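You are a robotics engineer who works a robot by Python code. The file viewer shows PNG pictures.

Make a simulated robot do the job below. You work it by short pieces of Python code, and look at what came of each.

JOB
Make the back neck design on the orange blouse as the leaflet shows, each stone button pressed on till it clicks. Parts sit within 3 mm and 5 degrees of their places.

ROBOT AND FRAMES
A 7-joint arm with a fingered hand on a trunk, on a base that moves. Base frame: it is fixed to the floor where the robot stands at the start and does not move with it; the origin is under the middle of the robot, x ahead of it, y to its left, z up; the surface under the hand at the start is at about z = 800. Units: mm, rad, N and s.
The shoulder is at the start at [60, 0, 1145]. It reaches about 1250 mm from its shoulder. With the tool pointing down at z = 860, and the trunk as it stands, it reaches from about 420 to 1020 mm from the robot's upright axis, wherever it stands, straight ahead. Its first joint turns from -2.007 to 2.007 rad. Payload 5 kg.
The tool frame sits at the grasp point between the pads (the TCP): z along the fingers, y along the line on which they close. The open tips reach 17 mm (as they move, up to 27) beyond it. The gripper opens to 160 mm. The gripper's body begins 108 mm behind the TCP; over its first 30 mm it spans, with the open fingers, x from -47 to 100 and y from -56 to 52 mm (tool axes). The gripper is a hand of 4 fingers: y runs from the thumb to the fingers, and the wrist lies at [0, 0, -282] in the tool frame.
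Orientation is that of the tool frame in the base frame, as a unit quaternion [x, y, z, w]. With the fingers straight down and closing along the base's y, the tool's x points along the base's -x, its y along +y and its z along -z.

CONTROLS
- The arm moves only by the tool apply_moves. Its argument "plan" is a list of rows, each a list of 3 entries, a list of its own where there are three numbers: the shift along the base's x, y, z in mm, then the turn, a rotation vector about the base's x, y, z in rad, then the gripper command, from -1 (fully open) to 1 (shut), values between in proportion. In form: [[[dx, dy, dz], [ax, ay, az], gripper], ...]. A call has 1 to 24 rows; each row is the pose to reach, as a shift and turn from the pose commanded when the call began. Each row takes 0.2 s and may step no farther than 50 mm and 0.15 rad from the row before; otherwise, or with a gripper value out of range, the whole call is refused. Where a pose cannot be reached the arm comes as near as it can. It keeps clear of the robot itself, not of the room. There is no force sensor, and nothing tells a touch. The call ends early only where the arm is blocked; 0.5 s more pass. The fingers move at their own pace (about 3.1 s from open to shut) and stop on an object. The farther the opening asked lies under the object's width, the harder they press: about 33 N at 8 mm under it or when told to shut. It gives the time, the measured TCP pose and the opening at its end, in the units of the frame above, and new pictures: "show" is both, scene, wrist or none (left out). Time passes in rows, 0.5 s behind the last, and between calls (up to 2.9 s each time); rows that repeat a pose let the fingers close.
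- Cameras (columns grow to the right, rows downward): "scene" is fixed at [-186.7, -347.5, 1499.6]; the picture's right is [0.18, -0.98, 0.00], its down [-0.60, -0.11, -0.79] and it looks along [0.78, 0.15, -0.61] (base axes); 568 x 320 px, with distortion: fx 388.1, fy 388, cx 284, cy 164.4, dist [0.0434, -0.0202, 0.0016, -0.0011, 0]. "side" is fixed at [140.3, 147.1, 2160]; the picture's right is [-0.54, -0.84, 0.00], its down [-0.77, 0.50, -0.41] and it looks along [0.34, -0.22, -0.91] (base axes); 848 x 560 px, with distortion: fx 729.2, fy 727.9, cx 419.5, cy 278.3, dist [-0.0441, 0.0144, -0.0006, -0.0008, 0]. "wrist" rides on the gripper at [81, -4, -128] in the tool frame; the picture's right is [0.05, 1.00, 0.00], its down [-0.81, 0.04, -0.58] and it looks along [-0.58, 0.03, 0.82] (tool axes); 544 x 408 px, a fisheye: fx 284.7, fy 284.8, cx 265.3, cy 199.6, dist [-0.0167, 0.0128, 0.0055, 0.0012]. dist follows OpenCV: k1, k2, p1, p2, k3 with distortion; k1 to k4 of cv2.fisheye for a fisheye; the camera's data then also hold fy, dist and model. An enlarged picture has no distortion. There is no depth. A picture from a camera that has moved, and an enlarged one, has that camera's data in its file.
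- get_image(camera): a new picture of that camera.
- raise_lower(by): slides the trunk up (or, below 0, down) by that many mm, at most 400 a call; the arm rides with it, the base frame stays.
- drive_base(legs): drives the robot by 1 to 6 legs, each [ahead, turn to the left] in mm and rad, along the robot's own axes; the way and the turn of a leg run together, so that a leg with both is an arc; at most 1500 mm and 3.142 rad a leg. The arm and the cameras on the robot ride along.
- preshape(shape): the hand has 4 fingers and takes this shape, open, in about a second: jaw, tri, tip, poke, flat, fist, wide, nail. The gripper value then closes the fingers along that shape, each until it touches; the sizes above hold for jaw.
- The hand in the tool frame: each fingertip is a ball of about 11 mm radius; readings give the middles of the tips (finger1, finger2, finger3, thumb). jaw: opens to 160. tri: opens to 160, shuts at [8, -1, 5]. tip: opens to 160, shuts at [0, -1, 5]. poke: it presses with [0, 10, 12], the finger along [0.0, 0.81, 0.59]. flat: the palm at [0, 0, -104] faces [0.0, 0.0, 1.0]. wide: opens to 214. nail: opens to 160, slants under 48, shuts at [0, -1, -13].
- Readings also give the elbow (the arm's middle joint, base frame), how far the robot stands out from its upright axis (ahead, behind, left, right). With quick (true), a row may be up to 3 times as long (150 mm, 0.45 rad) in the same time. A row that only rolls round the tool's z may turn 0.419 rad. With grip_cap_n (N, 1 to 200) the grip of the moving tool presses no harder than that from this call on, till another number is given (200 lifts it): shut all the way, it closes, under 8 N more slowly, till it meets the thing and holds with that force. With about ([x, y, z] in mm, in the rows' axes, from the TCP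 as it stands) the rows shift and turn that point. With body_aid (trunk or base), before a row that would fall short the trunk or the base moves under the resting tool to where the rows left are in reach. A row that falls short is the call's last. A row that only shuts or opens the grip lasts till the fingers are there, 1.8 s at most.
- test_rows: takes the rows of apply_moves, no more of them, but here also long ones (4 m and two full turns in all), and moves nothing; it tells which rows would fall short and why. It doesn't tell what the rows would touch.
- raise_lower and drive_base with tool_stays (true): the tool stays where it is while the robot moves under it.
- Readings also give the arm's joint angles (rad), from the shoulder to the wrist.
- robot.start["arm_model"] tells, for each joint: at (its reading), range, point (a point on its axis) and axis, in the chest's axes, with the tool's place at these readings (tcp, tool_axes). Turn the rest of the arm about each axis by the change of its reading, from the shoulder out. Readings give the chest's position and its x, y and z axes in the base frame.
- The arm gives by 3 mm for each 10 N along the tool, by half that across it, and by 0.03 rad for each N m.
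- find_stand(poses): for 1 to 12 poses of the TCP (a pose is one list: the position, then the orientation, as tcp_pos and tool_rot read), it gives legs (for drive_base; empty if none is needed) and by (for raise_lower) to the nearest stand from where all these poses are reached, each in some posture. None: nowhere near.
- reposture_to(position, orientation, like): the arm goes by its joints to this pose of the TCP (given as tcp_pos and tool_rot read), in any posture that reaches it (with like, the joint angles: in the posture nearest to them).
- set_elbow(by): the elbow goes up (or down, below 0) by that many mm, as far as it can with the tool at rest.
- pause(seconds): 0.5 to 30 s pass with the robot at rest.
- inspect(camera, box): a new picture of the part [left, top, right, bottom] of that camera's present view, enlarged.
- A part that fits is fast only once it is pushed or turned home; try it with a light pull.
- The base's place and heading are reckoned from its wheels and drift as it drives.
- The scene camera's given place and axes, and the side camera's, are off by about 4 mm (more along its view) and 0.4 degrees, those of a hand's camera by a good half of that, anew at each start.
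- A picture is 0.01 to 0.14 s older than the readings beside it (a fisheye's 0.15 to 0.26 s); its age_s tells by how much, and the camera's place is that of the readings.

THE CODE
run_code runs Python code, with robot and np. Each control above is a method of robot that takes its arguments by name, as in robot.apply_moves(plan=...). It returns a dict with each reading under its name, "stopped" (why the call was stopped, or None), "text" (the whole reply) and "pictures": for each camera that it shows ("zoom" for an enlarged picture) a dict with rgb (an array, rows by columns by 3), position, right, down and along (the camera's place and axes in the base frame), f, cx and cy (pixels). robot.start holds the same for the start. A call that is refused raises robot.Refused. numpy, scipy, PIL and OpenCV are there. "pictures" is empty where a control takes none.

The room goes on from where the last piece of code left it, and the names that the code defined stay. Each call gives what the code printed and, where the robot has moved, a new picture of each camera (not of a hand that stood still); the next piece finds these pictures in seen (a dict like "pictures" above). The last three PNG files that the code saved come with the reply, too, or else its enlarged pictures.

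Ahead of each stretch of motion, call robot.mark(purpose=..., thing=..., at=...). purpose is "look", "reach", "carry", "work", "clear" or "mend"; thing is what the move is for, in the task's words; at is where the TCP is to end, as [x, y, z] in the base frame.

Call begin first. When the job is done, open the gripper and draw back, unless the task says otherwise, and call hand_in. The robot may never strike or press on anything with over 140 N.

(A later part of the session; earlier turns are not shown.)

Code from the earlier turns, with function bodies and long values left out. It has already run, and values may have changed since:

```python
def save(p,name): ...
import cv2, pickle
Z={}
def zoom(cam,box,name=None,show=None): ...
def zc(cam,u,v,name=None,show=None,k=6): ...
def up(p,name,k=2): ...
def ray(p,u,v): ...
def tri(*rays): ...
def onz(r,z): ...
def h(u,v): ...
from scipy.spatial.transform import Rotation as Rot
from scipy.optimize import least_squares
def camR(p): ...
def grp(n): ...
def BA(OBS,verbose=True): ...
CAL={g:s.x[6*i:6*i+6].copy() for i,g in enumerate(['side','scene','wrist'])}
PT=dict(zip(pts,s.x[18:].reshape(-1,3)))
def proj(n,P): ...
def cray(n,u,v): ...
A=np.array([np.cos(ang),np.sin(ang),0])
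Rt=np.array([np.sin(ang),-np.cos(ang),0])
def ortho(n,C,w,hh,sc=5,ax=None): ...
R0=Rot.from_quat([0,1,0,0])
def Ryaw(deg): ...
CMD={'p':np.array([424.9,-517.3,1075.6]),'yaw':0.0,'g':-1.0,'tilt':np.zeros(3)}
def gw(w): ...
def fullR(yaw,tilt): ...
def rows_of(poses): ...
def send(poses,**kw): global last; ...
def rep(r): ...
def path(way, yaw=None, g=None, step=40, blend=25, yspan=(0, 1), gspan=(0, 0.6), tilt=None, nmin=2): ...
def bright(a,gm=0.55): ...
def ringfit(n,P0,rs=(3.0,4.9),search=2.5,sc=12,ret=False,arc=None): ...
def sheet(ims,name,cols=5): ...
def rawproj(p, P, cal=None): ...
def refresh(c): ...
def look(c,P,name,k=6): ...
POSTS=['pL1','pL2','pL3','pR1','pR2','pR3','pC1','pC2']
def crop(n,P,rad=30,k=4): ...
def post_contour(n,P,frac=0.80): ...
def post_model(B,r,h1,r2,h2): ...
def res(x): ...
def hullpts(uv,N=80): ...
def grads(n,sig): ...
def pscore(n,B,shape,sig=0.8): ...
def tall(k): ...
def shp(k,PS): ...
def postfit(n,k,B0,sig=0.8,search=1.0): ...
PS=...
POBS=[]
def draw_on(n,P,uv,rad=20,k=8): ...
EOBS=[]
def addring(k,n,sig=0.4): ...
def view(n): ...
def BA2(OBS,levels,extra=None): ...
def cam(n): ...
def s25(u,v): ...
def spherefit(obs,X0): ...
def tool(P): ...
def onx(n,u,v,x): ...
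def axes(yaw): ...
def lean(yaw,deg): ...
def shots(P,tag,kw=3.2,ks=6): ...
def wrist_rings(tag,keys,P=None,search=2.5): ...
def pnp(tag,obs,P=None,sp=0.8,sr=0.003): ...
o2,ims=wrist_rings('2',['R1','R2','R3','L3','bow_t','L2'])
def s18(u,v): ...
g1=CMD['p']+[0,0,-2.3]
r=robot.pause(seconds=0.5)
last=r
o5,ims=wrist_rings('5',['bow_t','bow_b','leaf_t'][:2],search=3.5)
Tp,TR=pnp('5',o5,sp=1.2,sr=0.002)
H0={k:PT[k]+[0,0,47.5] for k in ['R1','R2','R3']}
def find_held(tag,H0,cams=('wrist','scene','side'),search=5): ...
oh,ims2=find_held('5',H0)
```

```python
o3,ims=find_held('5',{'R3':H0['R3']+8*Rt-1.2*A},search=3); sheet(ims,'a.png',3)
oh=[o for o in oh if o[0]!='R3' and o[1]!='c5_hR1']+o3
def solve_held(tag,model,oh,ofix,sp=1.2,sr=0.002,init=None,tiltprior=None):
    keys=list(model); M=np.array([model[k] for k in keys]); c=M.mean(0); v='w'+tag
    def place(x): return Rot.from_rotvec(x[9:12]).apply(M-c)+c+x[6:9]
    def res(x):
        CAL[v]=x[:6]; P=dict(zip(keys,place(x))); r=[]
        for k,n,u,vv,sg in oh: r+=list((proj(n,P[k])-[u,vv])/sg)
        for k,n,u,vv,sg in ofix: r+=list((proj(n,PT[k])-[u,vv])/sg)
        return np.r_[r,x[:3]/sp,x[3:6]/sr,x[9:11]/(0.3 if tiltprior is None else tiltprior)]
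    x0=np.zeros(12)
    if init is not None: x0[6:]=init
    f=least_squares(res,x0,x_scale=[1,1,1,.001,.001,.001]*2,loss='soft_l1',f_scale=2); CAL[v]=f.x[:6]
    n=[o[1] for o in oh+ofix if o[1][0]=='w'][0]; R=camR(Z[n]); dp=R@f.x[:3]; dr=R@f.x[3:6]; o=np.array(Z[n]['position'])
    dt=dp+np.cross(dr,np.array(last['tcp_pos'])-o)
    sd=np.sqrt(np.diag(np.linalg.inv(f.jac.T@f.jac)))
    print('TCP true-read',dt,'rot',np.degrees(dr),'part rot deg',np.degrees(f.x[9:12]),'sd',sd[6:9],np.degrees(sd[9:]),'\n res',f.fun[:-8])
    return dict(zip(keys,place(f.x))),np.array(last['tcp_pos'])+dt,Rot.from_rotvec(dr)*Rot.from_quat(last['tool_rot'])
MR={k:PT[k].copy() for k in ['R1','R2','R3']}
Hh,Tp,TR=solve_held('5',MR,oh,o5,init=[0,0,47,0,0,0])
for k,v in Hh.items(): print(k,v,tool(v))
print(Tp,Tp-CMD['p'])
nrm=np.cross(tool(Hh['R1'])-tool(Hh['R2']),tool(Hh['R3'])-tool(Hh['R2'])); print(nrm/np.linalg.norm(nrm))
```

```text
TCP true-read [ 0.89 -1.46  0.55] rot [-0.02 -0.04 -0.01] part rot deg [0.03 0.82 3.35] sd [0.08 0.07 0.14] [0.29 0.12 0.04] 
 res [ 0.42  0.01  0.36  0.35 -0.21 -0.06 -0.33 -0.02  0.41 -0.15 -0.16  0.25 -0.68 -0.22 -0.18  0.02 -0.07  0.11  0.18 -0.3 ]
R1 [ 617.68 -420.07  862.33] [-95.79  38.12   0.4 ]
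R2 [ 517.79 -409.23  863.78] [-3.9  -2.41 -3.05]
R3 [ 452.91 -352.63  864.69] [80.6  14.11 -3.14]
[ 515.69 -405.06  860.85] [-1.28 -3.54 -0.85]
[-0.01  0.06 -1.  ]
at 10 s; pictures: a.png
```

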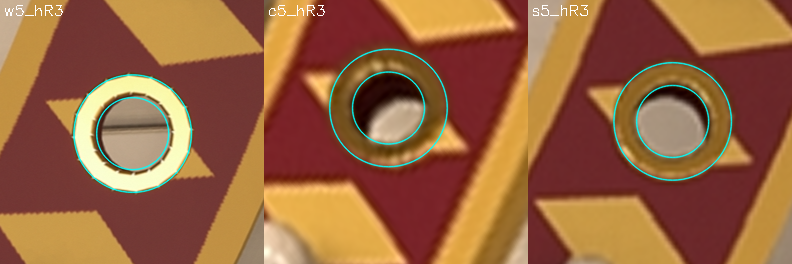

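```python
def kabsch(X,Y):
    X=np.array(X);Y=np.array(Y); cx,cy=X.mean(0),Y.mean(0)
    if len(X)==2:
        a=(X[1]-X[0])/np.linalg.norm(X[1]-X[0]); b=(Y[1]-Y[0])/np.linalg.norm(Y[1]-Y[0])
        dz=np.arctan2(b[1],b[0])-np.arctan2(a[1],a[0]); Rz=Rot.from_euler('z',dz); a=Rz.apply(a)
        R=Rot.from_rotvec(np.cross(a,b))*Rz
    else: R=Rot.align_vectors(Y-cy,X-cx)[0]
    return R,cy-R.apply(cx)
def split(Rfull,yaw_hint):
    # Rfull = tilt * Ryaw(yaw), tilt about a level axis
    z=Rfull.apply([0,0,1.]); ax=np.cross([0,0,-1.],z); sn=np.linalg.norm(ax); t=ax/max(sn,1e-12)*np.arcsin(min(sn,1))
    y=np.degrees((Rot.from_rotvec(t).inv()*Rfull*R0.inv()).as_rotvec()[2]); y+=360*np.round((yaw_hint-y)/360)
    return y,t
def retarget(H,T,Tp,yaw_hint=None,keep_err=True):
    keys=list(H); R,t=kabsch([H[k] for k in keys],[T[k] for k in keys])
    newp=R.apply(Tp)+t
    y,tl=split(R*fullR(CMD['yaw'],CMD['tilt']),CMD['yaw']+np.degrees(R.as_rotvec()[2]) if yaw_hint is None else yaw_hint)
    print('fit resid',[round(float(np.linalg.norm(R.apply(H[k])+t-T[k])),2) for k in keys],'move',newp-Tp,'turn deg',np.degrees(R.as_rotvec()))
    return (newp+(CMD['p']-Tp) if keep_err else newp),y,tl,(R,t)
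ZB=823.6
def targ(keys,z): return {k:np.r_[PT['b'+k][:2],z] for k in keys}
p,y,tl,Rt_=retarget(Hh,targ(MR,849),Tp,keep_err=False); print(p,y,np.degrees(tl))
Hin={k:tool(v) for k,v in Hh.items()}
robot.mark(purpose='carry',thing='right neck band',at=[float(p[0]),float(p[1]),float(p[2]-20)])
r=send(path([np.r_[(CMD['p'][:2]+p[:2])/2,872],p+[0,0,14],p],yaw=y,tilt=tl,step=34,yspan=(0,.9),blend=40))
shots(CMD['p'],'6',kw=1.5,ks=4)
```

```text
fit resid [0.07, 0.06, 0.11] move [161.95 302.69 -14.81] turn deg [ -0.14  -0.83 -25.55]
[ 677.64 -102.37  846.04] -55.53297191744477 [ 1.38 -3.25  0.  ]
t 13.3 tcp [677.6, -103.2, 845.4] err [-0.04 -0.83 -0.64] rot err deg [-0.07 -0.17  0.19] w 13.7
  tips [[30.7, 94.3, 3.1], [-0.8, 15.8, -11.7], [-29.6, 93.8, 5.3], [-0.1, -23.4, -12.4]] q [0.293, 0.682, 0.141, 1.95, -0.122, 0.461, -0.682] elbow [395.1, -92.1, 1503.0]
at 13 s; pictures: scene, wrist, side, a.png, b.png
```

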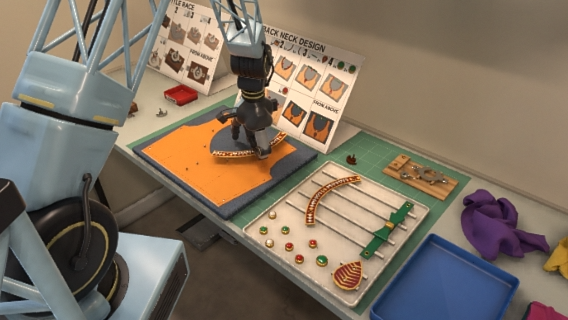

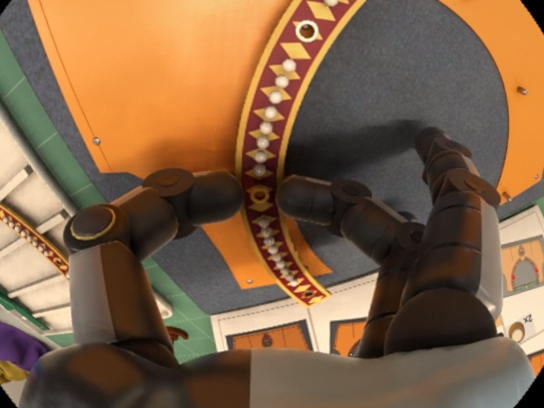

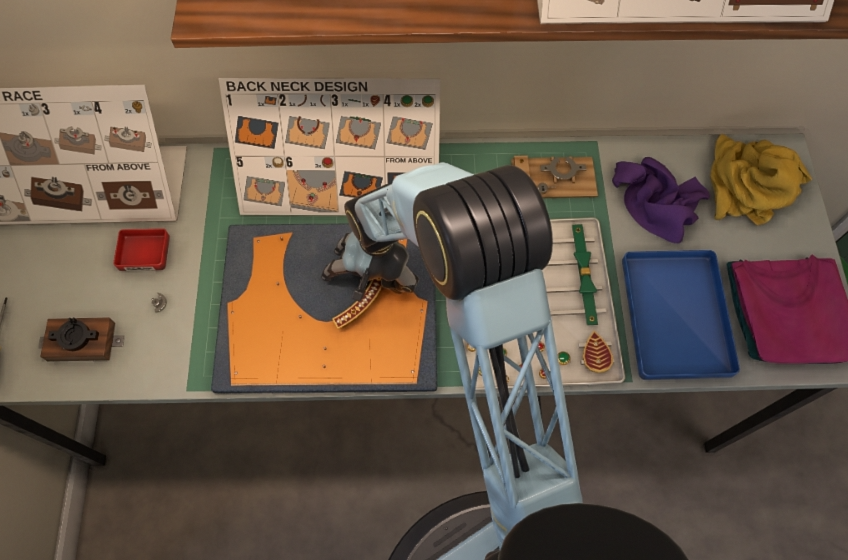

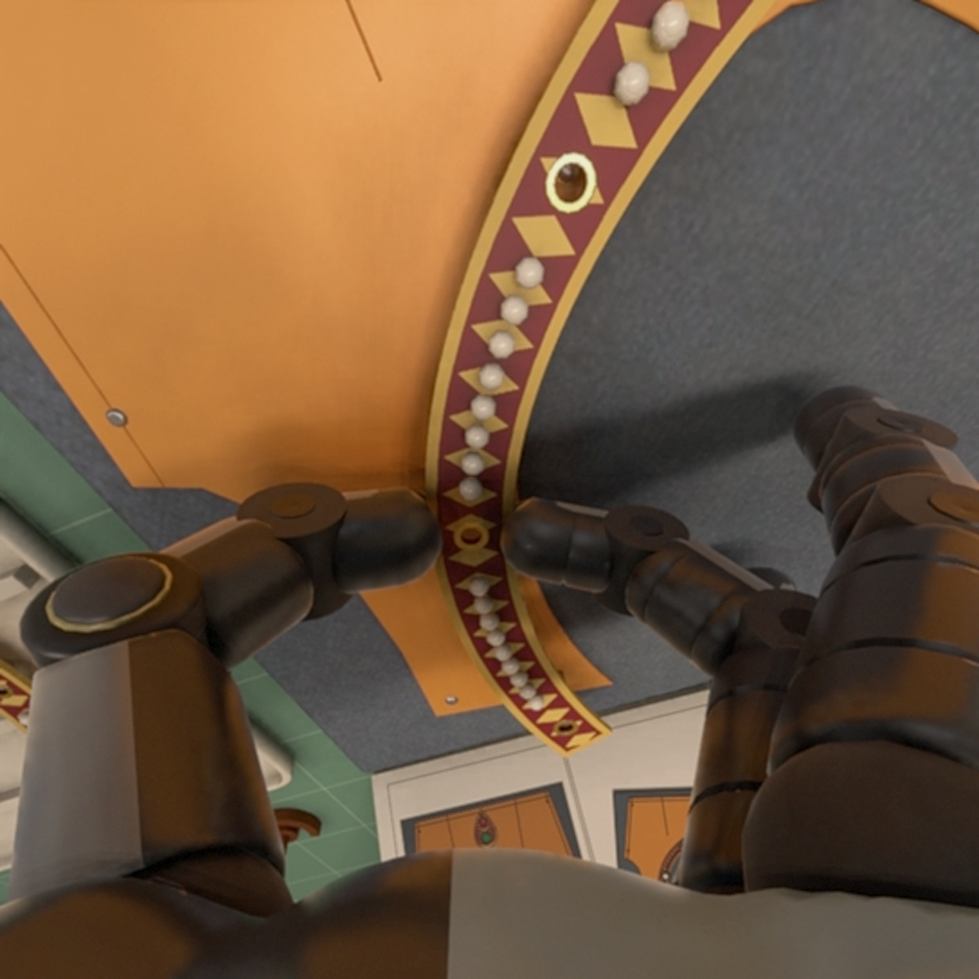

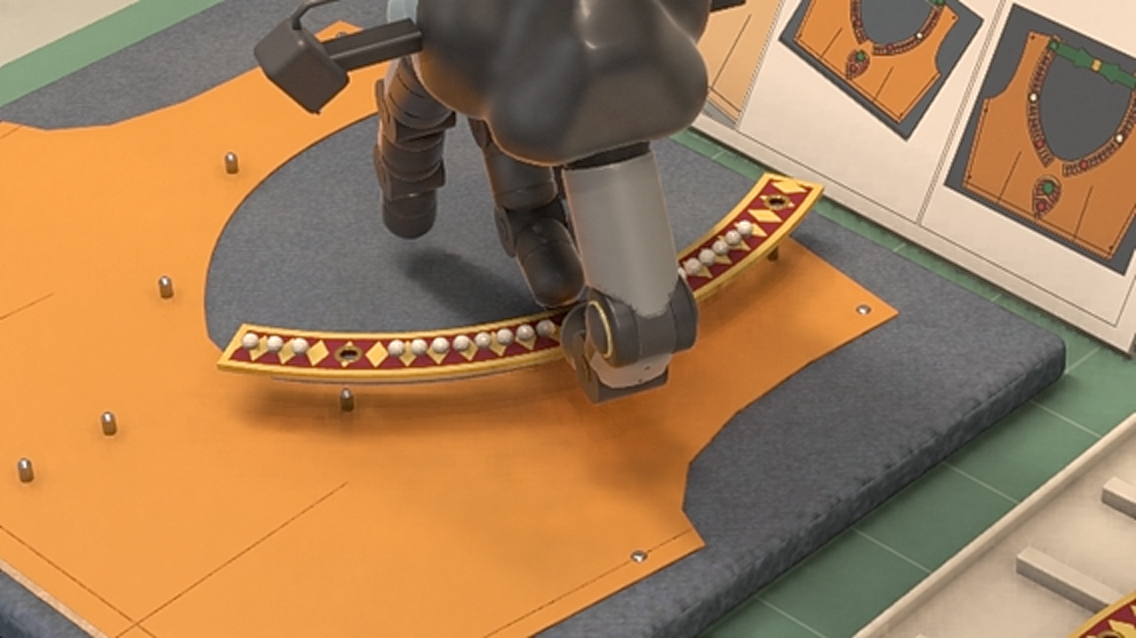

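```python
for k in POSTS: PT['b'+k[1:]][2]=ZB
PINS={'nTL':(179,59),'nTR':(693.5,54.5),'nML':(84.5,315.5),'nMR':(764.5,309),'nBL':(98,534),'nBR':(731,527.5)}
def shp(k,PS):
    if k[0]=='n': return (2.7,0.2,1.6,1.2)
    h1=PS[2] if tall(k) else PS[1]; return (PS[0],h1,PS[3],h1+PS[4])
ims=[]
def fixobs(n,k,search=1.5,B0=None):
    B0=PT[k] if B0 is None else B0
    o,R=cam(n); pxmm=Z[n]['f']/((B0-o)@R[:,2]); sig=max(0.8,pxmm*0.2)
    B=postfit(n,k,B0,sig,search); rad=int(9*pxmm)+1
    im=draw_on(n,B+[0,0,0 if k[0]=='n' else 4],hullpts(proj(n,post_model(B,*shp(k,PS))))[0],rad,max(1,int(round(132/rad))))
    return B,(k,n,*proj(n,B),max(.4,pxmm*.1)),cv2.resize(im,(264,264))
for k,(u,v) in PINS.items():
    B0=onz(cray('s_blouse',u,v),ZB+.6); B0[2]=ZB
    B,ob,im=fixobs('s_blouse',k,1,B0); PT[k]=B; ims.append(im); print(k,B)
def wrist_fixed(tag,keys,search=2.5):
    out=[];ims=[]
    for k in keys:
        n='w%s_%s'%(tag,k); look('wrist',PT[k],n); B,ob,im=fixobs(n,k,search); out.append(ob); ims.append(im); print(k,(B-PT[k])[:2],end='; ')
    print(); return out,ims
of,i2=wrist_fixed('6',['bL3','nMR','nTR'])
Tp0=np.array(last['tcp_pos']); TR0=Rot.from_quat(last['tool_rot'])
H0={k:Tp0+TR0.apply(v) for k,v in Hin.items()}
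oh,i3=find_held('6',H0,search=3); sheet(ims+i2+i3,'a.png',6)
```

```text
nTL [892.58  50.32 823.6 ]
nTR [ 735.43 -199.69  823.6 ]
nML [780.26 167.24 823.6 ]
nMR [ 581.55 -148.6   823.6 ]
nBL [664.84 217.68 823.6 ]
nBR [486.3  -66.14 823.6 ]
bL3 [0.21 2.3 ]; nMR [-0.74  0.9 ]; nTR [0.42 0.4 ];
at 13 s; pictures: a.png
```

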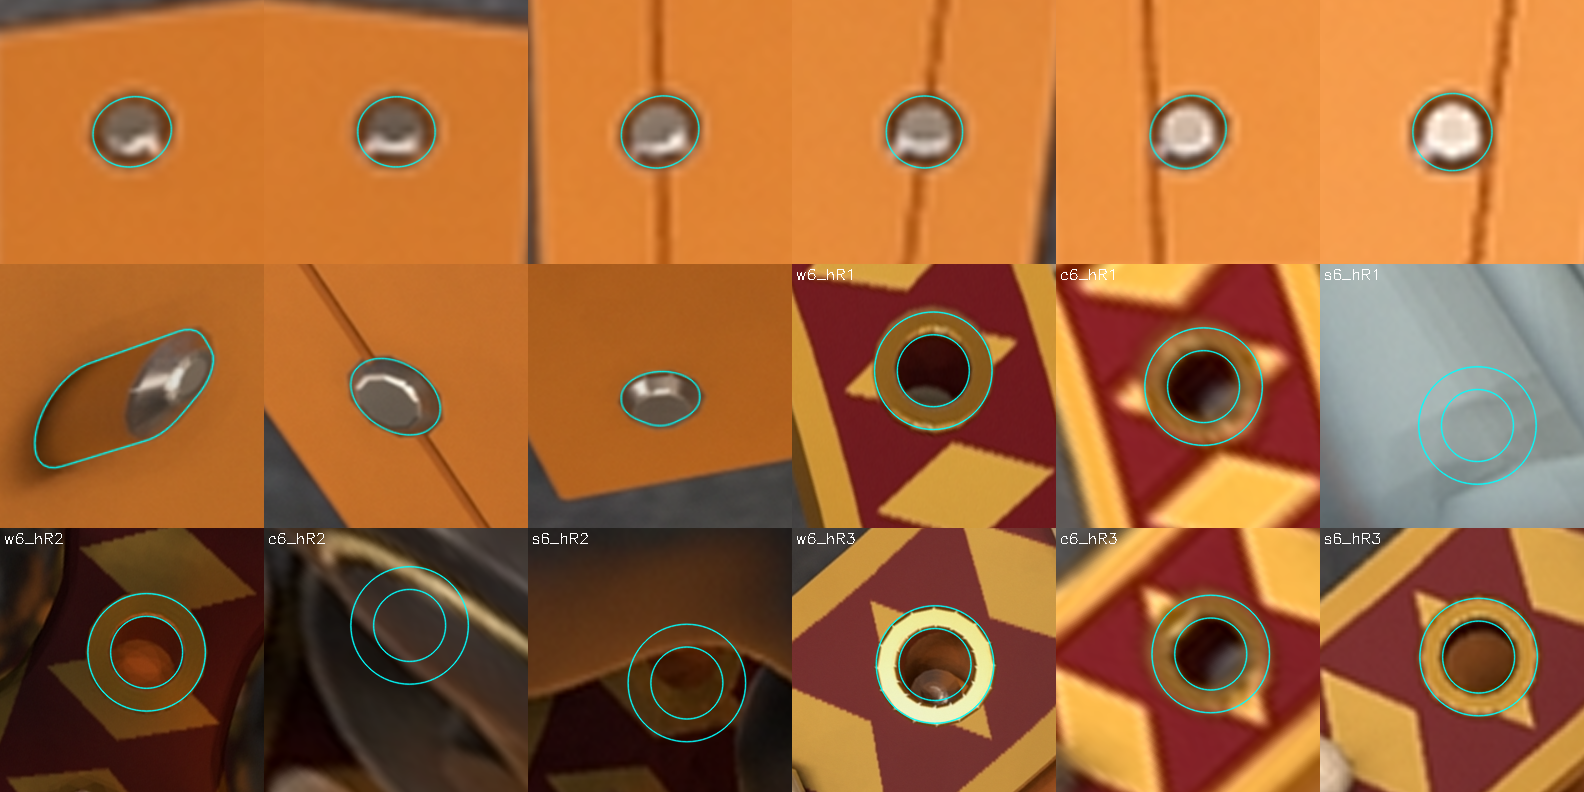

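```python
oh=[o for o in oh if o[1] not in('s6_hR1','c6_hR2','s6_hR2')]
def level_model(M,H0):
    keys=list(M); X=np.array([M[k] for k in keys]); Y=np.array([H0[k] for k in keys])
    a=X[-1]-X[0]; b=Y[-1]-Y[0]; R=Rot.from_euler('z',np.arctan2(b[1],b[0])-np.arctan2(a[1],a[0]))
    X=X.copy(); X[:,2]=0
    return dict(zip(keys,R.apply(X-X.mean(0))+Y.mean(0)))
Hh,Tp,TR=solve_held('6',level_model(MR,H0),oh,of)
for k,v in Hh.items(): print(k,v,'to post',(v-PT['b'+k]),'in tool',tool(v),Hin[k])
print(Tp,Tp-CMD['p'])
```

```text
TCP true-read [ 0.4  -1.47 -1.1 ] rot [-0.04  0.02  0.01] part rot deg [-0.34 -0.15  0.22] sd [0.09 0.09 0.12] [0.31 0.27 0.05] 
 res [-0.62 -0.4   0.64 -1.6   0.61 -0.05 -0.49 -0.84  1.24  0.43 -0.28 -2.41  0.44  0.57  0.4   1.43 -0.4   0.22]
R1 [ 763.17 -162.02  849.29] to post [-0.01 -2.08 25.69] in tool [-95.67  37.6   -1.23] [-95.79  38.12   0.4 ]
R2 [ 677.28 -109.85  848.75] to post [-0.46 -2.82 25.15] in tool [-3.92 -3.27 -4.6 ] [-3.9  -2.41 -3.05]
R3 [642.51 -31.09 848.2 ] to post [-0.98 -3.2  24.6 ] in tool [80.64 12.92 -4.34] [80.6  14.11 -3.14]
[ 678.   -104.67  844.3 ] [ 0.37 -2.3  -1.74]
at 13 s; pictures: none, as the robot has not moved
```

```python
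oh6=oh; of6=of
def camdir(o): p=Z[o[1]]; d=np.array([(o[2]-p['cx'])/p['f'],(o[3]-p['cy'])/p['f'],1]); return d/np.linalg.norm(d)
oh5=[]
for n in Z:
    if n[1:].startswith('5_h') and n!='c5_hR1':
        k=n[-2:]; Q,uv,vis=ringfit(n,{'R1':np.array([617.68,-420.07,862.33]),'R2':np.array([517.79,-409.23,863.78]),'R3':np.array([452.91,-352.63,864.69])}[k],search=1); oh5.append((k,n,*uv,.6 if n[0]=='w' else .4))
for k in MR:
    a=[o for o in oh5 if o[0]==k and o[1][0]=='w'][0]; b=[o for o in oh6 if o[0]==k and o[1][0]=='w'][0]; print(k,(camdir(a)-camdir(b))*1000,'mrad')
# pins in the fixed cameras
NOBS=[];ims=[]
for k in PINS:
    for c,pre in [('side','s_'),('scene','c_')]:
        if c=='side' and k in('nTR','nMR'): n='s_blouse'
        else: n=pre+k; look(c,PT[k],n)
        B,ob,im=fixobs(n,k,1.5); NOBS.append(ob); cv2.putText(im,n,(3,15),0,.5,(255,255,255),1); ims.append(im); print(n,k,(B-PT[k])[:2])
sheet(ims,'a.png',6)
```

```text
R1 [-2.3  -0.06  0.39] mrad
R2 [-0.21 -0.75 -0.01] mrad
R3 [-0.32 -1.05 -0.66] mrad
s_nTL nTL [ 0.02 -0.07]
c_nTL nTL [-1.   -0.61]
s_blouse nTR [0. 0.]
c_nTR nTR [-0.76 -0.25]
s_nML nML [-0.15 -0.02]
c_nML nML [-0.54 -0.2 ]
s_blouse nMR [-0.  0.]
c_nMR nMR [-0.84 -0.37]
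s_nBL nBL [-0.18 -0.02]
c_nBL nBL [-0.73 -0.08]
s_nBR nBR [-0.24  0.04]
c_nBR nBR [-0.76 -0.15]
at 13 s; pictures: a.png
```

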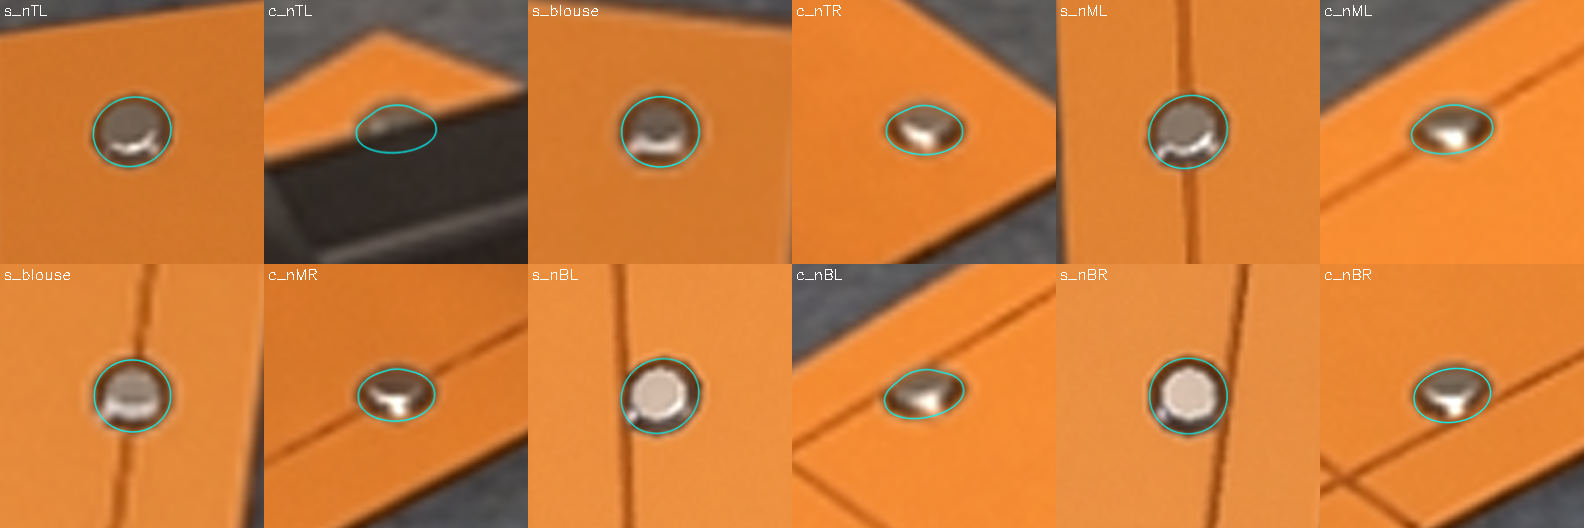

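```python
STAT=EOBS+POBS+[o for o in NOBS if o[1]!='c_nTL']+o2[:5]+o5+of6
HELD=[dict(keys=['R1','R2','R3'],views={'w5':oh5,'w6':oh6})]
LEV=[['L1','L2','L3','R1','R2','R3'],['b'+k[1:] for k in POSTS],list(PINS)]
def BA3(STAT,HELD,levels):
    pts=sorted({o[0] for o in STAT}); X0=np.array([PT[k] for k in pts])
    G=['side','scene','wrist']; V=sorted({view(o[1]) for o in STAT if o[1][0]=='w'}|{v for hd in HELD for v in hd['views']}); nc=18+6*len(V); nh=nc+3*len(pts)
    allo=STAT+[o for hd in HELD for oo in hd['views'].values() for o in oo]
    RR={o[1]:camR(Z[o[1]]) for o in allo}; byn={}
    for o in STAT: byn.setdefault(o[1],[]).append(o)
    def pose(x,n):
        c=x[6*G.index(grp(n)):][:6]
        if n[0]=='w': c=c+x[18+6*V.index(view(n)):][:6]
        return np.array(Z[n]['position'])+RR[n]@c[:3],RR[n]@Rot.from_rotvec(c[3:]).as_matrix()
    def pr(x,n,P):
        o,R=pose(x,n); q=(P-o)@R; p=Z[n]; return np.c_[p['f']*q[:,0]/q[:,2]+p['cx'],p['f']*q[:,1]/q[:,2]+p['cy']]
    h0=[]
    for hd in HELD:
        v,oo=list(hd['views'].items())[-1]; n=[o[1] for o in oo if o[1][0]=='w'][0]; o,R=cam(n)
        Y=[(hd['H'][k]-o)@R for k in hd['keys']]; X=np.array([PT[k] for k in hd['keys']]); Rr,t=kabsch(X-X.mean(0),Y); hd['R0']=Rr; h0+=list(t)+[0,0,0]
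    def held(x,j,v):
        hd=HELD[j]; P=x[nc:nh].reshape(-1,3); X=P[[pts.index(k) for k in hd['keys']]]; y=x[nh+6*j:][:6]
        Y=(Rot.from_rotvec(y[3:])*hd['R0']).apply(X-X.mean(0))+y[:3]; n=[o[1] for o in hd['views'][v] if o[1][0]=='w'][0]; o,R=pose(x,n); return o+Y@R.T
    lab=[]
    def res(x):
        P=x[nc:nh].reshape(-1,3); r=[]; lab.clear()
        for n,oo in byn.items():
            a=np.array([o[2:] for o in oo]); r+=list(((pr(x,n,P[[pts.index(o[0]) for o in oo]])-a[:,:2])/a[:,2:]).ravel()); lab.extend([(o[0],n) for o in oo])
        for j,hd in enumerate(HELD):
            for v,oo in hd['views'].items():
                W=held(x,j,v)
                for k,n,u,vv,sg in oo: r+=list((pr(x,n,W[[hd['keys'].index(k)]])[0]-[u,vv])/(sg*(2 if n[0]=='w' else 1))); lab.append((k,n))
            r+=list(x[nh+6*j+3:][:3]/0.2)
        for i,g in enumerate(G):
            f=0.55 if g=='wrist' else 1
            r+=list(x[6*i:6*i+3]/(np.array([3,3,5])*f))+list(x[6*i+3:6*i+6]/(0.005*f))
        for i in range(len(V)): r+=list(x[18+6*i:][:3]/1.0)+list(x[21+6*i:][:3]/0.0015)
        for L in levels:
            z=P[[pts.index(k) for k in L],2]; r+=list((z-z.mean())/0.1)
        return np.array(r)
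    x0=np.r_[np.concatenate([CAL.get(g,np.zeros(6)) for g in G+V]),X0.ravel(),h0]
    s=least_squares(res,x0,x_scale=np.r_[[1,1,1,.001,.001,.001]*(3+len(V)),np.ones(3*len(pts)),[1,1,1,.001,.001,.001]*len(HELD)],loss='soft_l1',f_scale=2,max_nfev=25)
    for i,g in enumerate(G+V): print(g,s.x[6*i:6*i+3],np.degrees(s.x[6*i+3:6*i+6]))
    rr=res(s.x); print('rms',np.sqrt(np.mean(rr**2)),'big',[(l,rr[2*i:2*i+2]) for i,l in enumerate(lab) if np.abs(rr[2*i:2*i+2]).max()>1.5])
    CAL.update({g:s.x[6*i:6*i+6].copy() for i,g in enumerate(G+V)}); old={k:PT[k].copy() for k in pts}; PT.update(dict(zip(pts,s.x[nc:nh].reshape(-1,3).copy())))
    for k in pts: print(k,PT[k],PT[k]-old[k])
    for j,hd in enumerate(HELD): hd['H']=dict(zip(hd['keys'],held(s.x,j,list(hd['views'])[-1])))
HELD[0]['H']=Hh
BA3(STAT,HELD,LEV)
Hh=HELD[0]['H']
for k,v in Hh.items(): print(k,v,'to post',(v-PT['b'+k]))
```

```text
side [ 2.07 -0.62  0.85] [-0.08  0.06 -0.12]
scene [-2.6   5.74 -2.09] [-0.1   0.11  0.24]
wrist [ 0.81  1.33 -0.46] [ 0.15 -0.03 -0.05]
w0 [-0.24 -0.16 -0.31] [-0.02  0.03 -0.05]
w1 [ 0.42 -0.62 -0.81] [ 0.03 -0.03  0.02]
w2 [1.12 1.29 0.45] [0.05 0.01 0.02]
w5 [-0.49  0.85 -0.32] [-0.02 -0.03  0.02]
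w6 [-0.39 -0.71  0.97] [ 0.01  0.   -0.03]
rms 0.4393493904567054 big [(('R1', 'w6_hR1'), array([-1.56,  0.04]))]
L1 [ 648.03 -372.82  814.27] [ 0.34  0.9  -0.51]
L2 [ 584.35 -295.14  814.29] [ 0.33  0.89 -0.5 ]
L3 [ 501.24 -271.89  814.27] [ 0.27  0.86 -0.51]
R1 [ 619.49 -422.19  814.33] [ 0.31  0.87 -0.47]
R2 [ 520.4  -405.55  814.3 ] [ 0.32  0.86 -0.52]
R3 [ 458.94 -345.25  814.3 ] [ 0.32  0.85 -0.49]
bC1 [615.49  51.88 822.93] [ 0.41  1.02 -0.67]
bC2 [585.09  71.08 822.92] [ 0.39  1.01 -0.68]
bL1 [869.41   9.2  822.92] [ 0.59  1.12 -0.68]
bL2 [784.89  63.54 822.92] [ 0.54  1.11 -0.68]
bL3 [698.64  60.38 822.95] [ 0.37  1.11 -0.65]
bR1 [ 763.68 -158.97  822.93] [ 0.5   0.98 -0.67]
bR2 [ 678.19 -106.08  822.93] [ 0.45  0.96 -0.67]
bR3 [643.91 -26.91 822.93] [ 0.43  0.98 -0.67]
bow_b [ 388.19 -423.23  814.43] [ 0.31  0.81 -0.52]
bow_t [ 560.09 -522.6   814.34] [ 0.39  0.86 -0.63]
leaf_b [ 311.43 -379.69  814.68] [ 0.24  0.78 -0.44]
leaf_t [ 342.51 -397.68  814.64] [ 0.26  0.79 -0.46]
nBL [665.26 218.97 822.43] [ 0.42  1.28 -1.17]
nBR [486.48 -65.26 822.43] [ 0.18  0.88 -1.17]
nML [780.89 168.46 822.43] [ 0.63  1.22 -1.17]
nMR [ 581.82 -147.78  822.41] [ 0.27  0.81 -1.19]
nTL [893.5   51.38 822.42] [ 0.92  1.06 -1.18]
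nTR [ 736.09 -198.88  822.42] [ 0.66  0.81 -1.18]
R1 [ 763.35 -161.09  848.54] to post [-0.33 -2.13 25.61]
R2 [ 677.53 -108.84  847.96] to post [-0.67 -2.76 25.02]
R3 [642.85 -30.03 847.55] to post [-1.06 -3.12 24.62]
at 13 s; pictures: none, as the robot has not moved
```

```python
ZB=822.93
def toolpose(tag):
    n=[n for n in Z if n.startswith('w'+tag+'_')][-1]; R=camR(Z[n]); x=CAL['w'+tag]; dp=R@x[:3]; dr=R@x[3:6]; o=np.array(Z[n]['position'])
    return np.array(last['tcp_pos'])+dp+np.cross(dr,np.array(last['tcp_pos'])-o),Rot.from_rotvec(dr)*Rot.from_quat(last['tool_rot'])
Tp,TR=toolpose('6'); Hin={k:tool(v) for k,v in Hh.items()}; MR={k:PT[k].copy() for k in ['R1','R2','R3']}; print(Hin)
p,y,tl,_=retarget(Hh,targ(MR,ZB+17.5),Tp); print(p,y,np.degrees(tl))
r=send(path([p],yaw=y,tilt=CMD['tilt'],step=4,nmin=3),grip_cap_n=3)
shots(CMD['p'],'7',kw=1.5,ks=4)
```

```text
{'R1': array([-96.44,  38.02,  -0.59]), 'R2': array([-4.65, -2.72, -3.89]), 'R3': array([79.89, 13.6 , -3.73])}
fit resid [0.1, 0.05, 0.14] move [ 0.65  2.79 -7.51] turn deg [ 0.17  0.28 -0.39]
[678.28 -99.58 838.53] -55.926413527079205 [ 1.53 -2.98  0.  ]
t 14.6 tcp [678.2, -100.7, 836.6] err [-0.08 -1.12 -1.93] rot err deg [ 0.03 -0.22 -0.02] w 14.1
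  tips [[30.3, 107.7, -2.9], [-0.3, 16.2, -11.5], [-30.1, 107.8, -2.3], [-0.1, -23.4, -12.4]] q [0.284, 0.696, 0.134, 1.951, -0.12, 0.447, -0.67] elbow [399.9, -93.6, 1499.3]
at 15 s; pictures: scene, wrist, side, a.png, b.png
```

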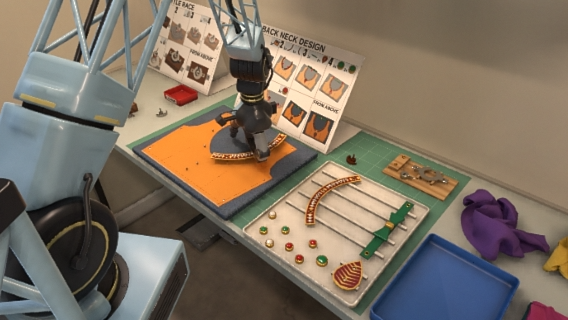

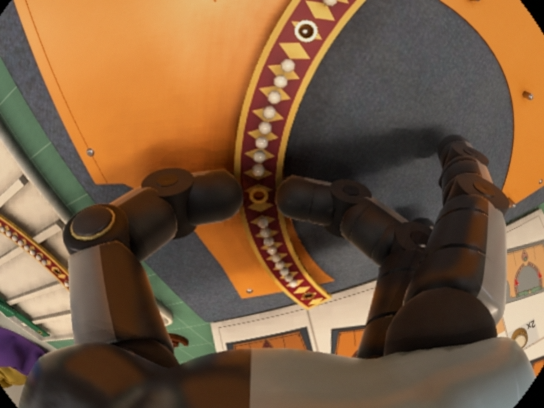

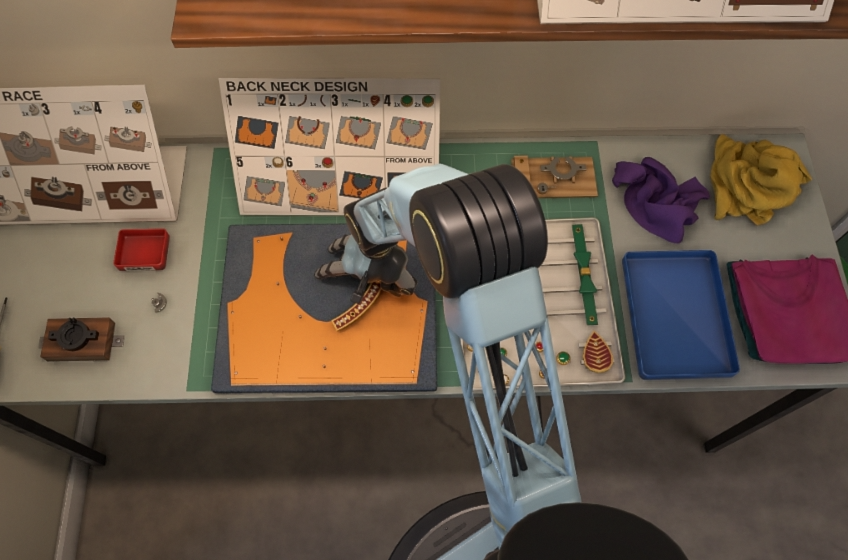

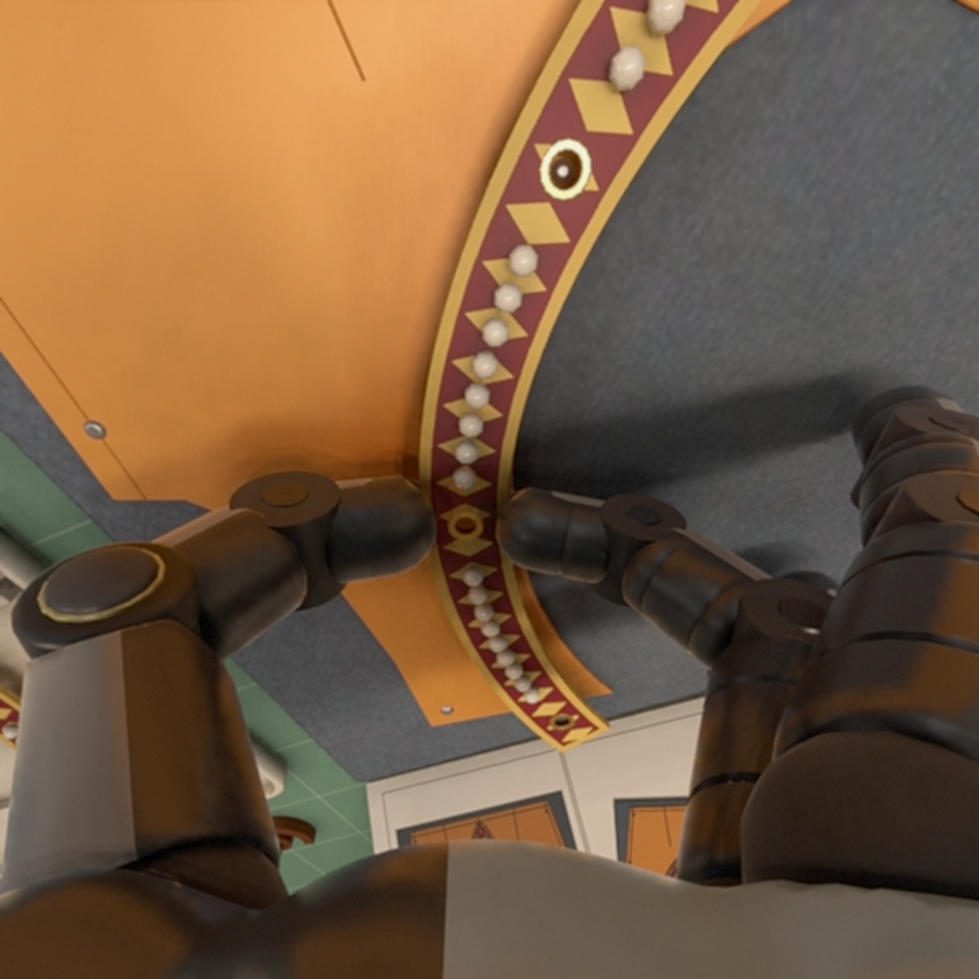

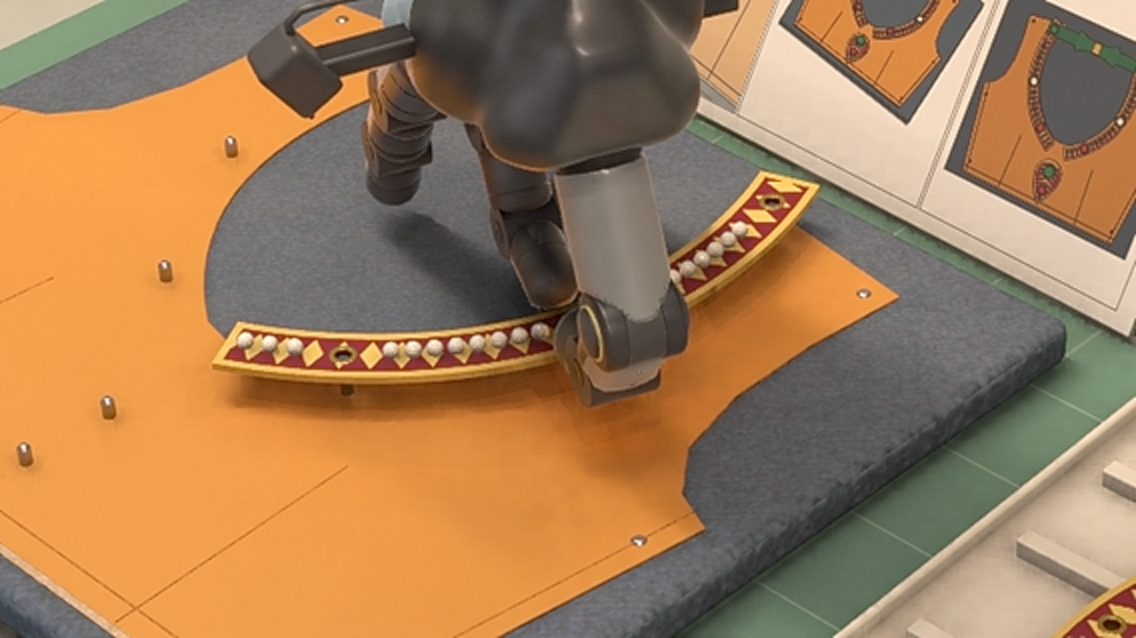

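```python
def measure(tag,M,fixed,bad=(),search=3,cams=('wrist','scene','side'),show='c.png',tiltprior=None):
    global Hh,Tp,TR,Hin,oh,of
    for c in ['side','scene','wrist']: refresh(c)
    CAL.pop('w'+tag,None)
    of,i2=wrist_fixed(tag,fixed)
    Tp0=np.array(last['tcp_pos']); TR0=Rot.from_quat(last['tool_rot'])
    if len(of)>=2: Tp0,TR0=pnp(tag,of,sp=1.2,sr=0.002)
    H0={k:Tp0+TR0.apply(v) for k,v in Hin.items()}
    oh,i3=find_held(tag,H0,cams=cams,search=search)
    keep=[i for i,o in enumerate(oh) if (o[1][0]+o[0]) not in bad]; oh=[oh[i] for i in keep]; sheet(i2+[i3[i] for i in keep],show,5)
    Hh,Tp,TR=solve_held(tag,level_model(M,H0),oh,of,tiltprior=tiltprior)
    Hin={k:tool(v) for k,v in Hh.items()}
    for k,v in Hh.items(): print(k,v,'to post',(v-PT['b'+k]) if 'b'+k in PT else '','in tool',Hin[k])
    print('TCP',Tp,'minus cmd',Tp-CMD['p'])
measure('7',MR,['bL3','nMR','nTR'],bad=('sR1','cR2','sR2'))
```

```text
bL3 [0.19 0.35]; nMR [-0.03  0.64]; nTR [-0.28  0.87]; 
pnp 7 TCP true-read [-0.09 -0.51  0.2 ] rot [-0.01 -0.09  0.07] res px [-0.05 -0.25  0.41  0.09 -0.39  0.17]
TCP true-read [-0.1  -0.53  0.18] rot [-0.   -0.09  0.07] part rot deg [ 1.35 -2.22  0.26] sd [0.08 0.08 0.11] [0.3  0.26 0.04] 
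 res [-0.79 -0.12 -0.63 -0.64  0.63  0.   -0.33 -0.12  0.1   0.06  0.08 -0.48  0.04 -0.4   0.72  0.24 -0.44  0.55]
R1 [ 762.2  -159.17  841.84] to post [-1.48 -0.21 18.9 ] in tool [-95.2   37.33  -1.24]
R2 [ 676.7  -106.44  839.77] to post [-1.5  -0.36 16.83] in tool [-3.57 -3.88 -3.2 ]
R3 [642.43 -27.45 840.31] to post [-1.48 -0.54 17.38] in tool [81.02 12.1  -3.94]
TCP [ 678.1  -101.23  836.78] minus cmd [-0.19 -1.65 -1.76]
at 15 s; pictures: c.png
```

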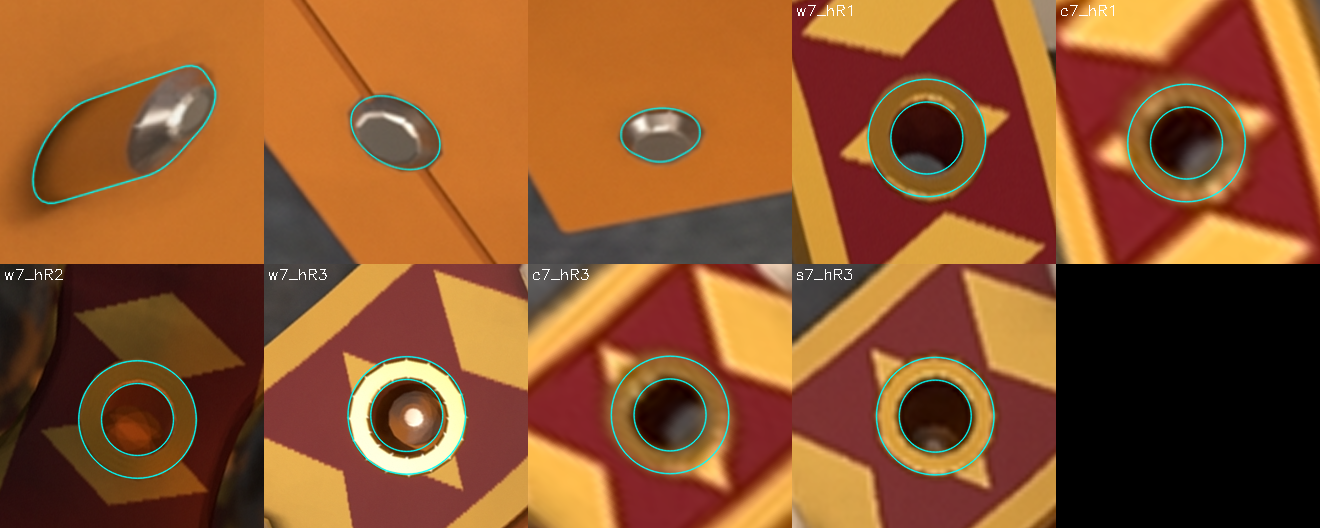

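```python
p0=CMD['p']+[1.5,0.35,0]; y=CMD['yaw']
r=send([(p0+[0,0,dz],y,1.0) for dz in (-1.5,-3.5,-5.5,-7.5,-9,-10)])
measure('8',MR,['bL3','nMR','nTR'],bad=('sR1','cR2','sR2'))
shots(CMD['p'],'8',kw=1.5,ks=4)
```

```text
t 16.1 tcp [680.3, -100.1, 827.4] err [ 0.52 -0.87 -1.13] rot err deg [ 0.03 -0.22 -0.02] w 14.1
  tips [[29.6, 109.7, -2.2], [-0.3, 16.2, -11.5], [-30.0, 109.3, -3.1], [-0.1, -23.4, -12.4]] q [0.279, 0.714, 0.131, 1.944, -0.124, 0.435, -0.667] elbow [407.8, -94.2, 1494.3]
bL3 [-0.38 -2.13]; nMR [1.12 0.99]; nTR [-1.09  1.82]; 
pnp 8 TCP true-read [-0.66  0.56  1.96] rot [ 0.03 -0.07  0.05] res px [ 0.02 -0.22  0.29  0.1  -0.33  0.11]
TCP true-read [-0.63  0.46  1.93] rot [ 0.08 -0.04  0.04] part rot deg [-0.33 -0.96 -0.01] sd [0.09 0.09 0.12] [0.31 0.27 0.05] 
 res [-0.44 -0.6  -1.63 -2.73 -0.33  0.02  0.49  0.67 -1.44  0.25  0.79  0.38 -0.15 -1.36  0.38 -0.37 -0.04  0.92]
R1 [ 763.87 -158.59  834.2 ] to post [ 0.19  0.38 11.26] in tool [-96.05  36.9   -1.23]
R2 [ 678.38 -105.82  832.46] to post [0.18 0.26 9.53] in tool [-4.44 -4.33 -3.36]
R3 [644.18 -26.82 831.43] to post [0.27 0.09 8.5 ] in tool [80.17 11.57 -2.38]
TCP [679.67 -99.64 829.33] minus cmd [-0.12 -0.41  0.8 ]
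at 16 s; pictures: scene, wrist, side, c.png, a.png, b.png
```

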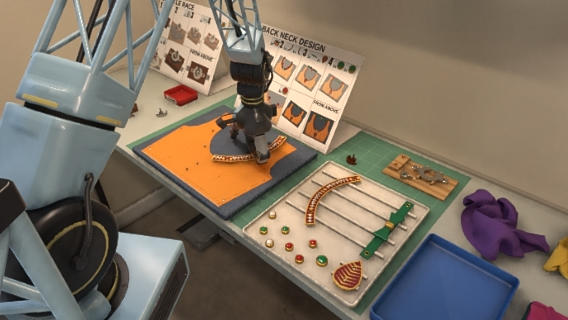

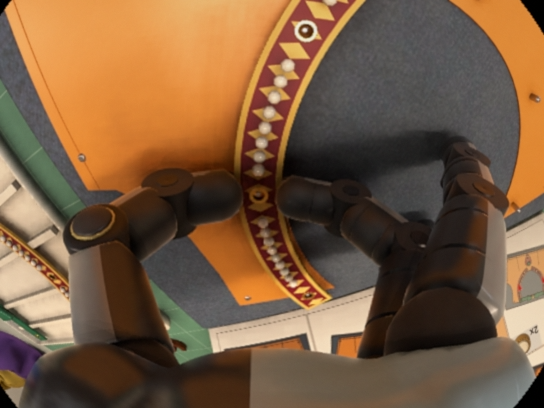

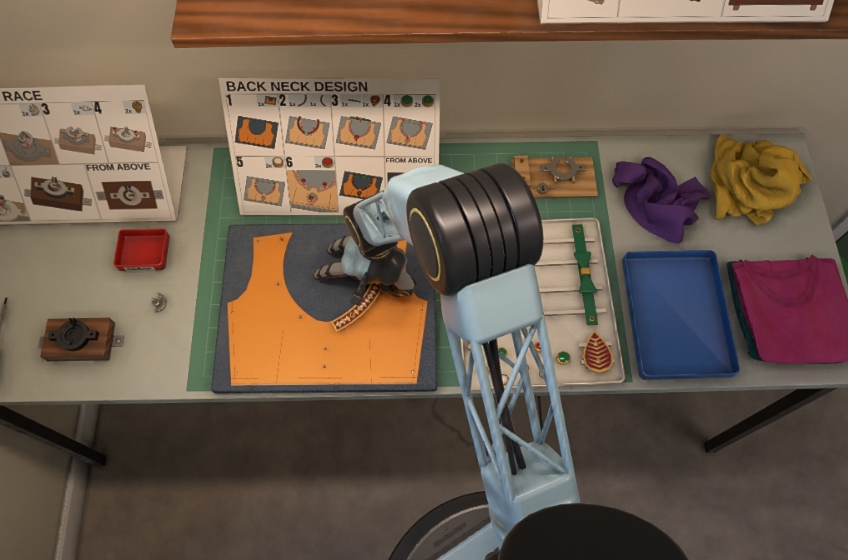

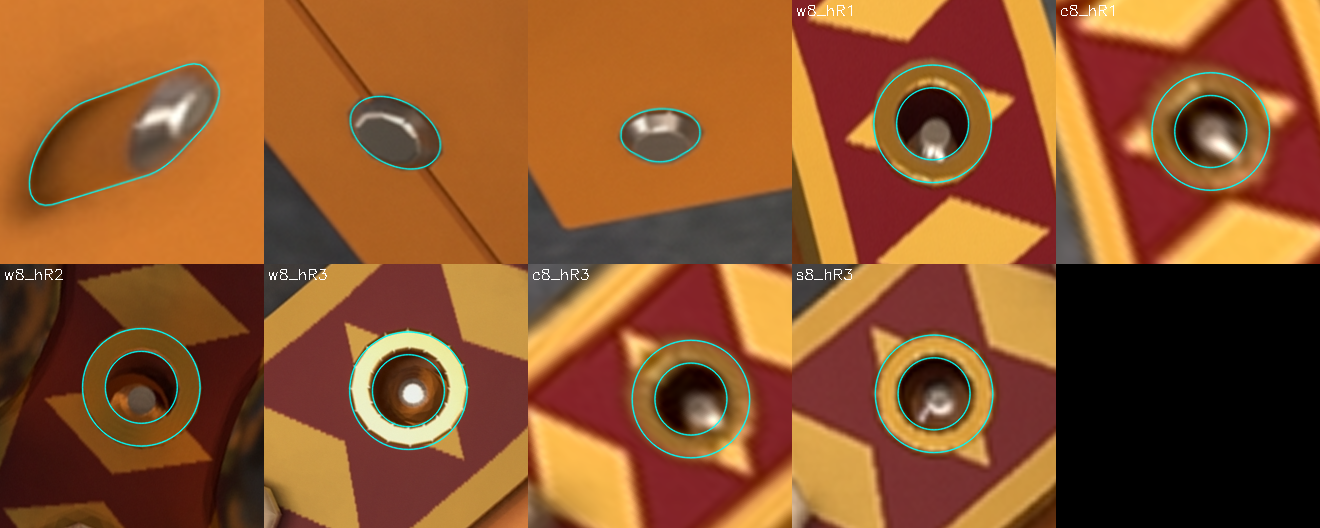

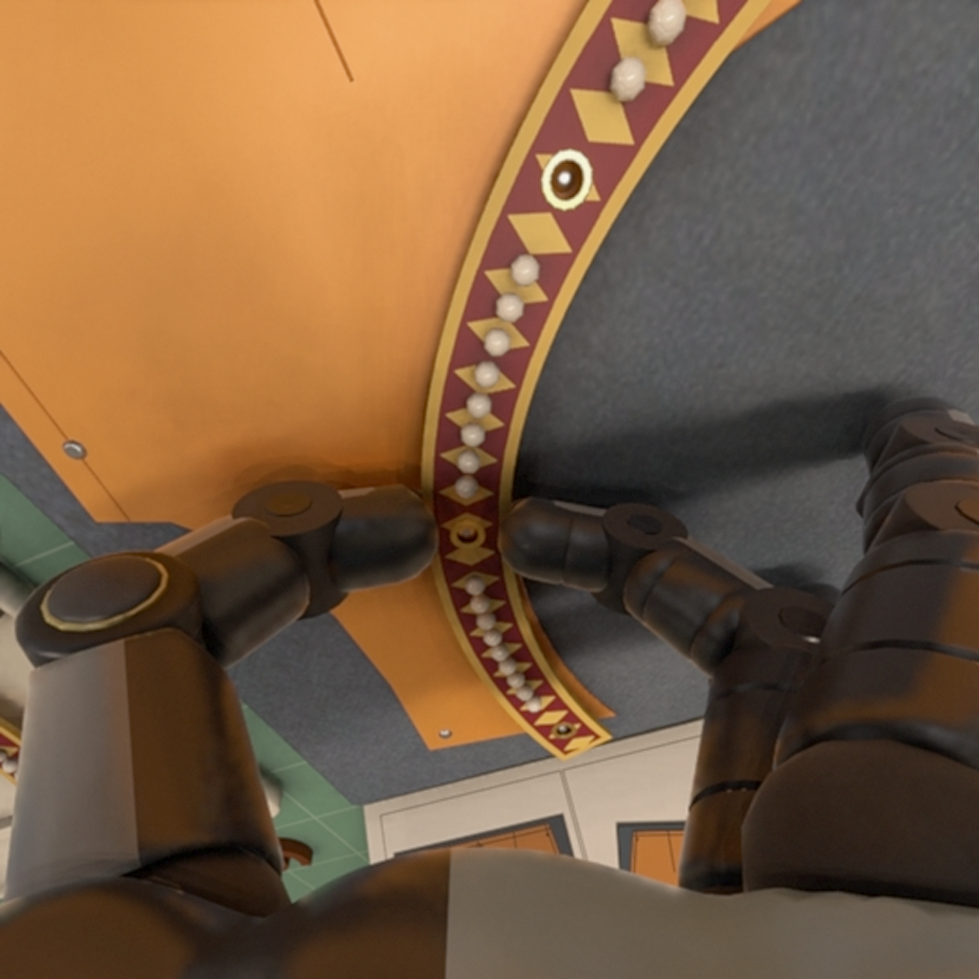

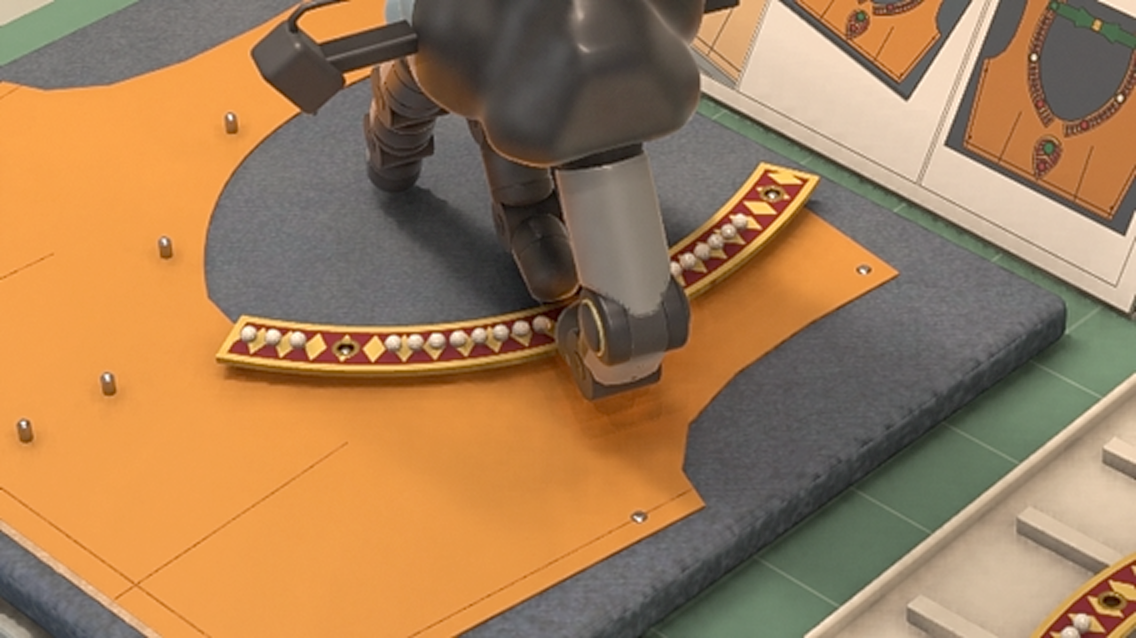

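```python
p0=CMD['p'].copy()
r=send([(p0+[0,0,-2],y,1.0),(p0+[0,0,-3.5],y,1.0)])
robot.mark(purpose='clear',thing='right neck band',at=[float(a) for a in p0+[0,0,35]])
r=send([(p0+[0,0,-3.5],y,gw(35))]+[(p0+[0,0,dz],y,gw(35)) for dz in (2,12,24,35)])
for c in ['side','scene','wrist']: refresh(c)
p=look('scene',PT['bR2'],'c9_m',4); up(p,'a.png')
p=look('scene',PT['L2']+12*Rt,'c9_L',4.5); up(p,'b.png')
```

```text
t 16.7 tcp [680.3, -100.4, 825.5] err [ 0.52 -1.17  0.47] rot err deg [ 0.03 -0.22 -0.02] w 14.1
  tips [[29.6, 109.7, -2.2], [-0.3, 16.2, -11.5], [-30.0, 109.3, -3.1], [-0.1, -23.4, -12.4]] q [0.279, 0.719, 0.131, 1.943, -0.124, 0.431, -0.667] elbow [413.3, -96.7, 1490.4]
t 19.4 tcp [679.9, -99.0, 860.4] err [ 0.12  0.23 -3.13] rot err deg [ 0.02 -0.22  0.08] w 34.9
  tips [[30.4, 124.9, -14.4], [-0.1, 27.8, -11.8], [-29.2, 124.4, -15.7], [0.0, -30.2, -13.4]] q [0.288, 0.658, 0.145, 1.948, -0.115, 0.487, -0.672] elbow [386.4, -91.7, 1518.4]
at 19 s; pictures: scene, wrist, side, a.png, b.png
```

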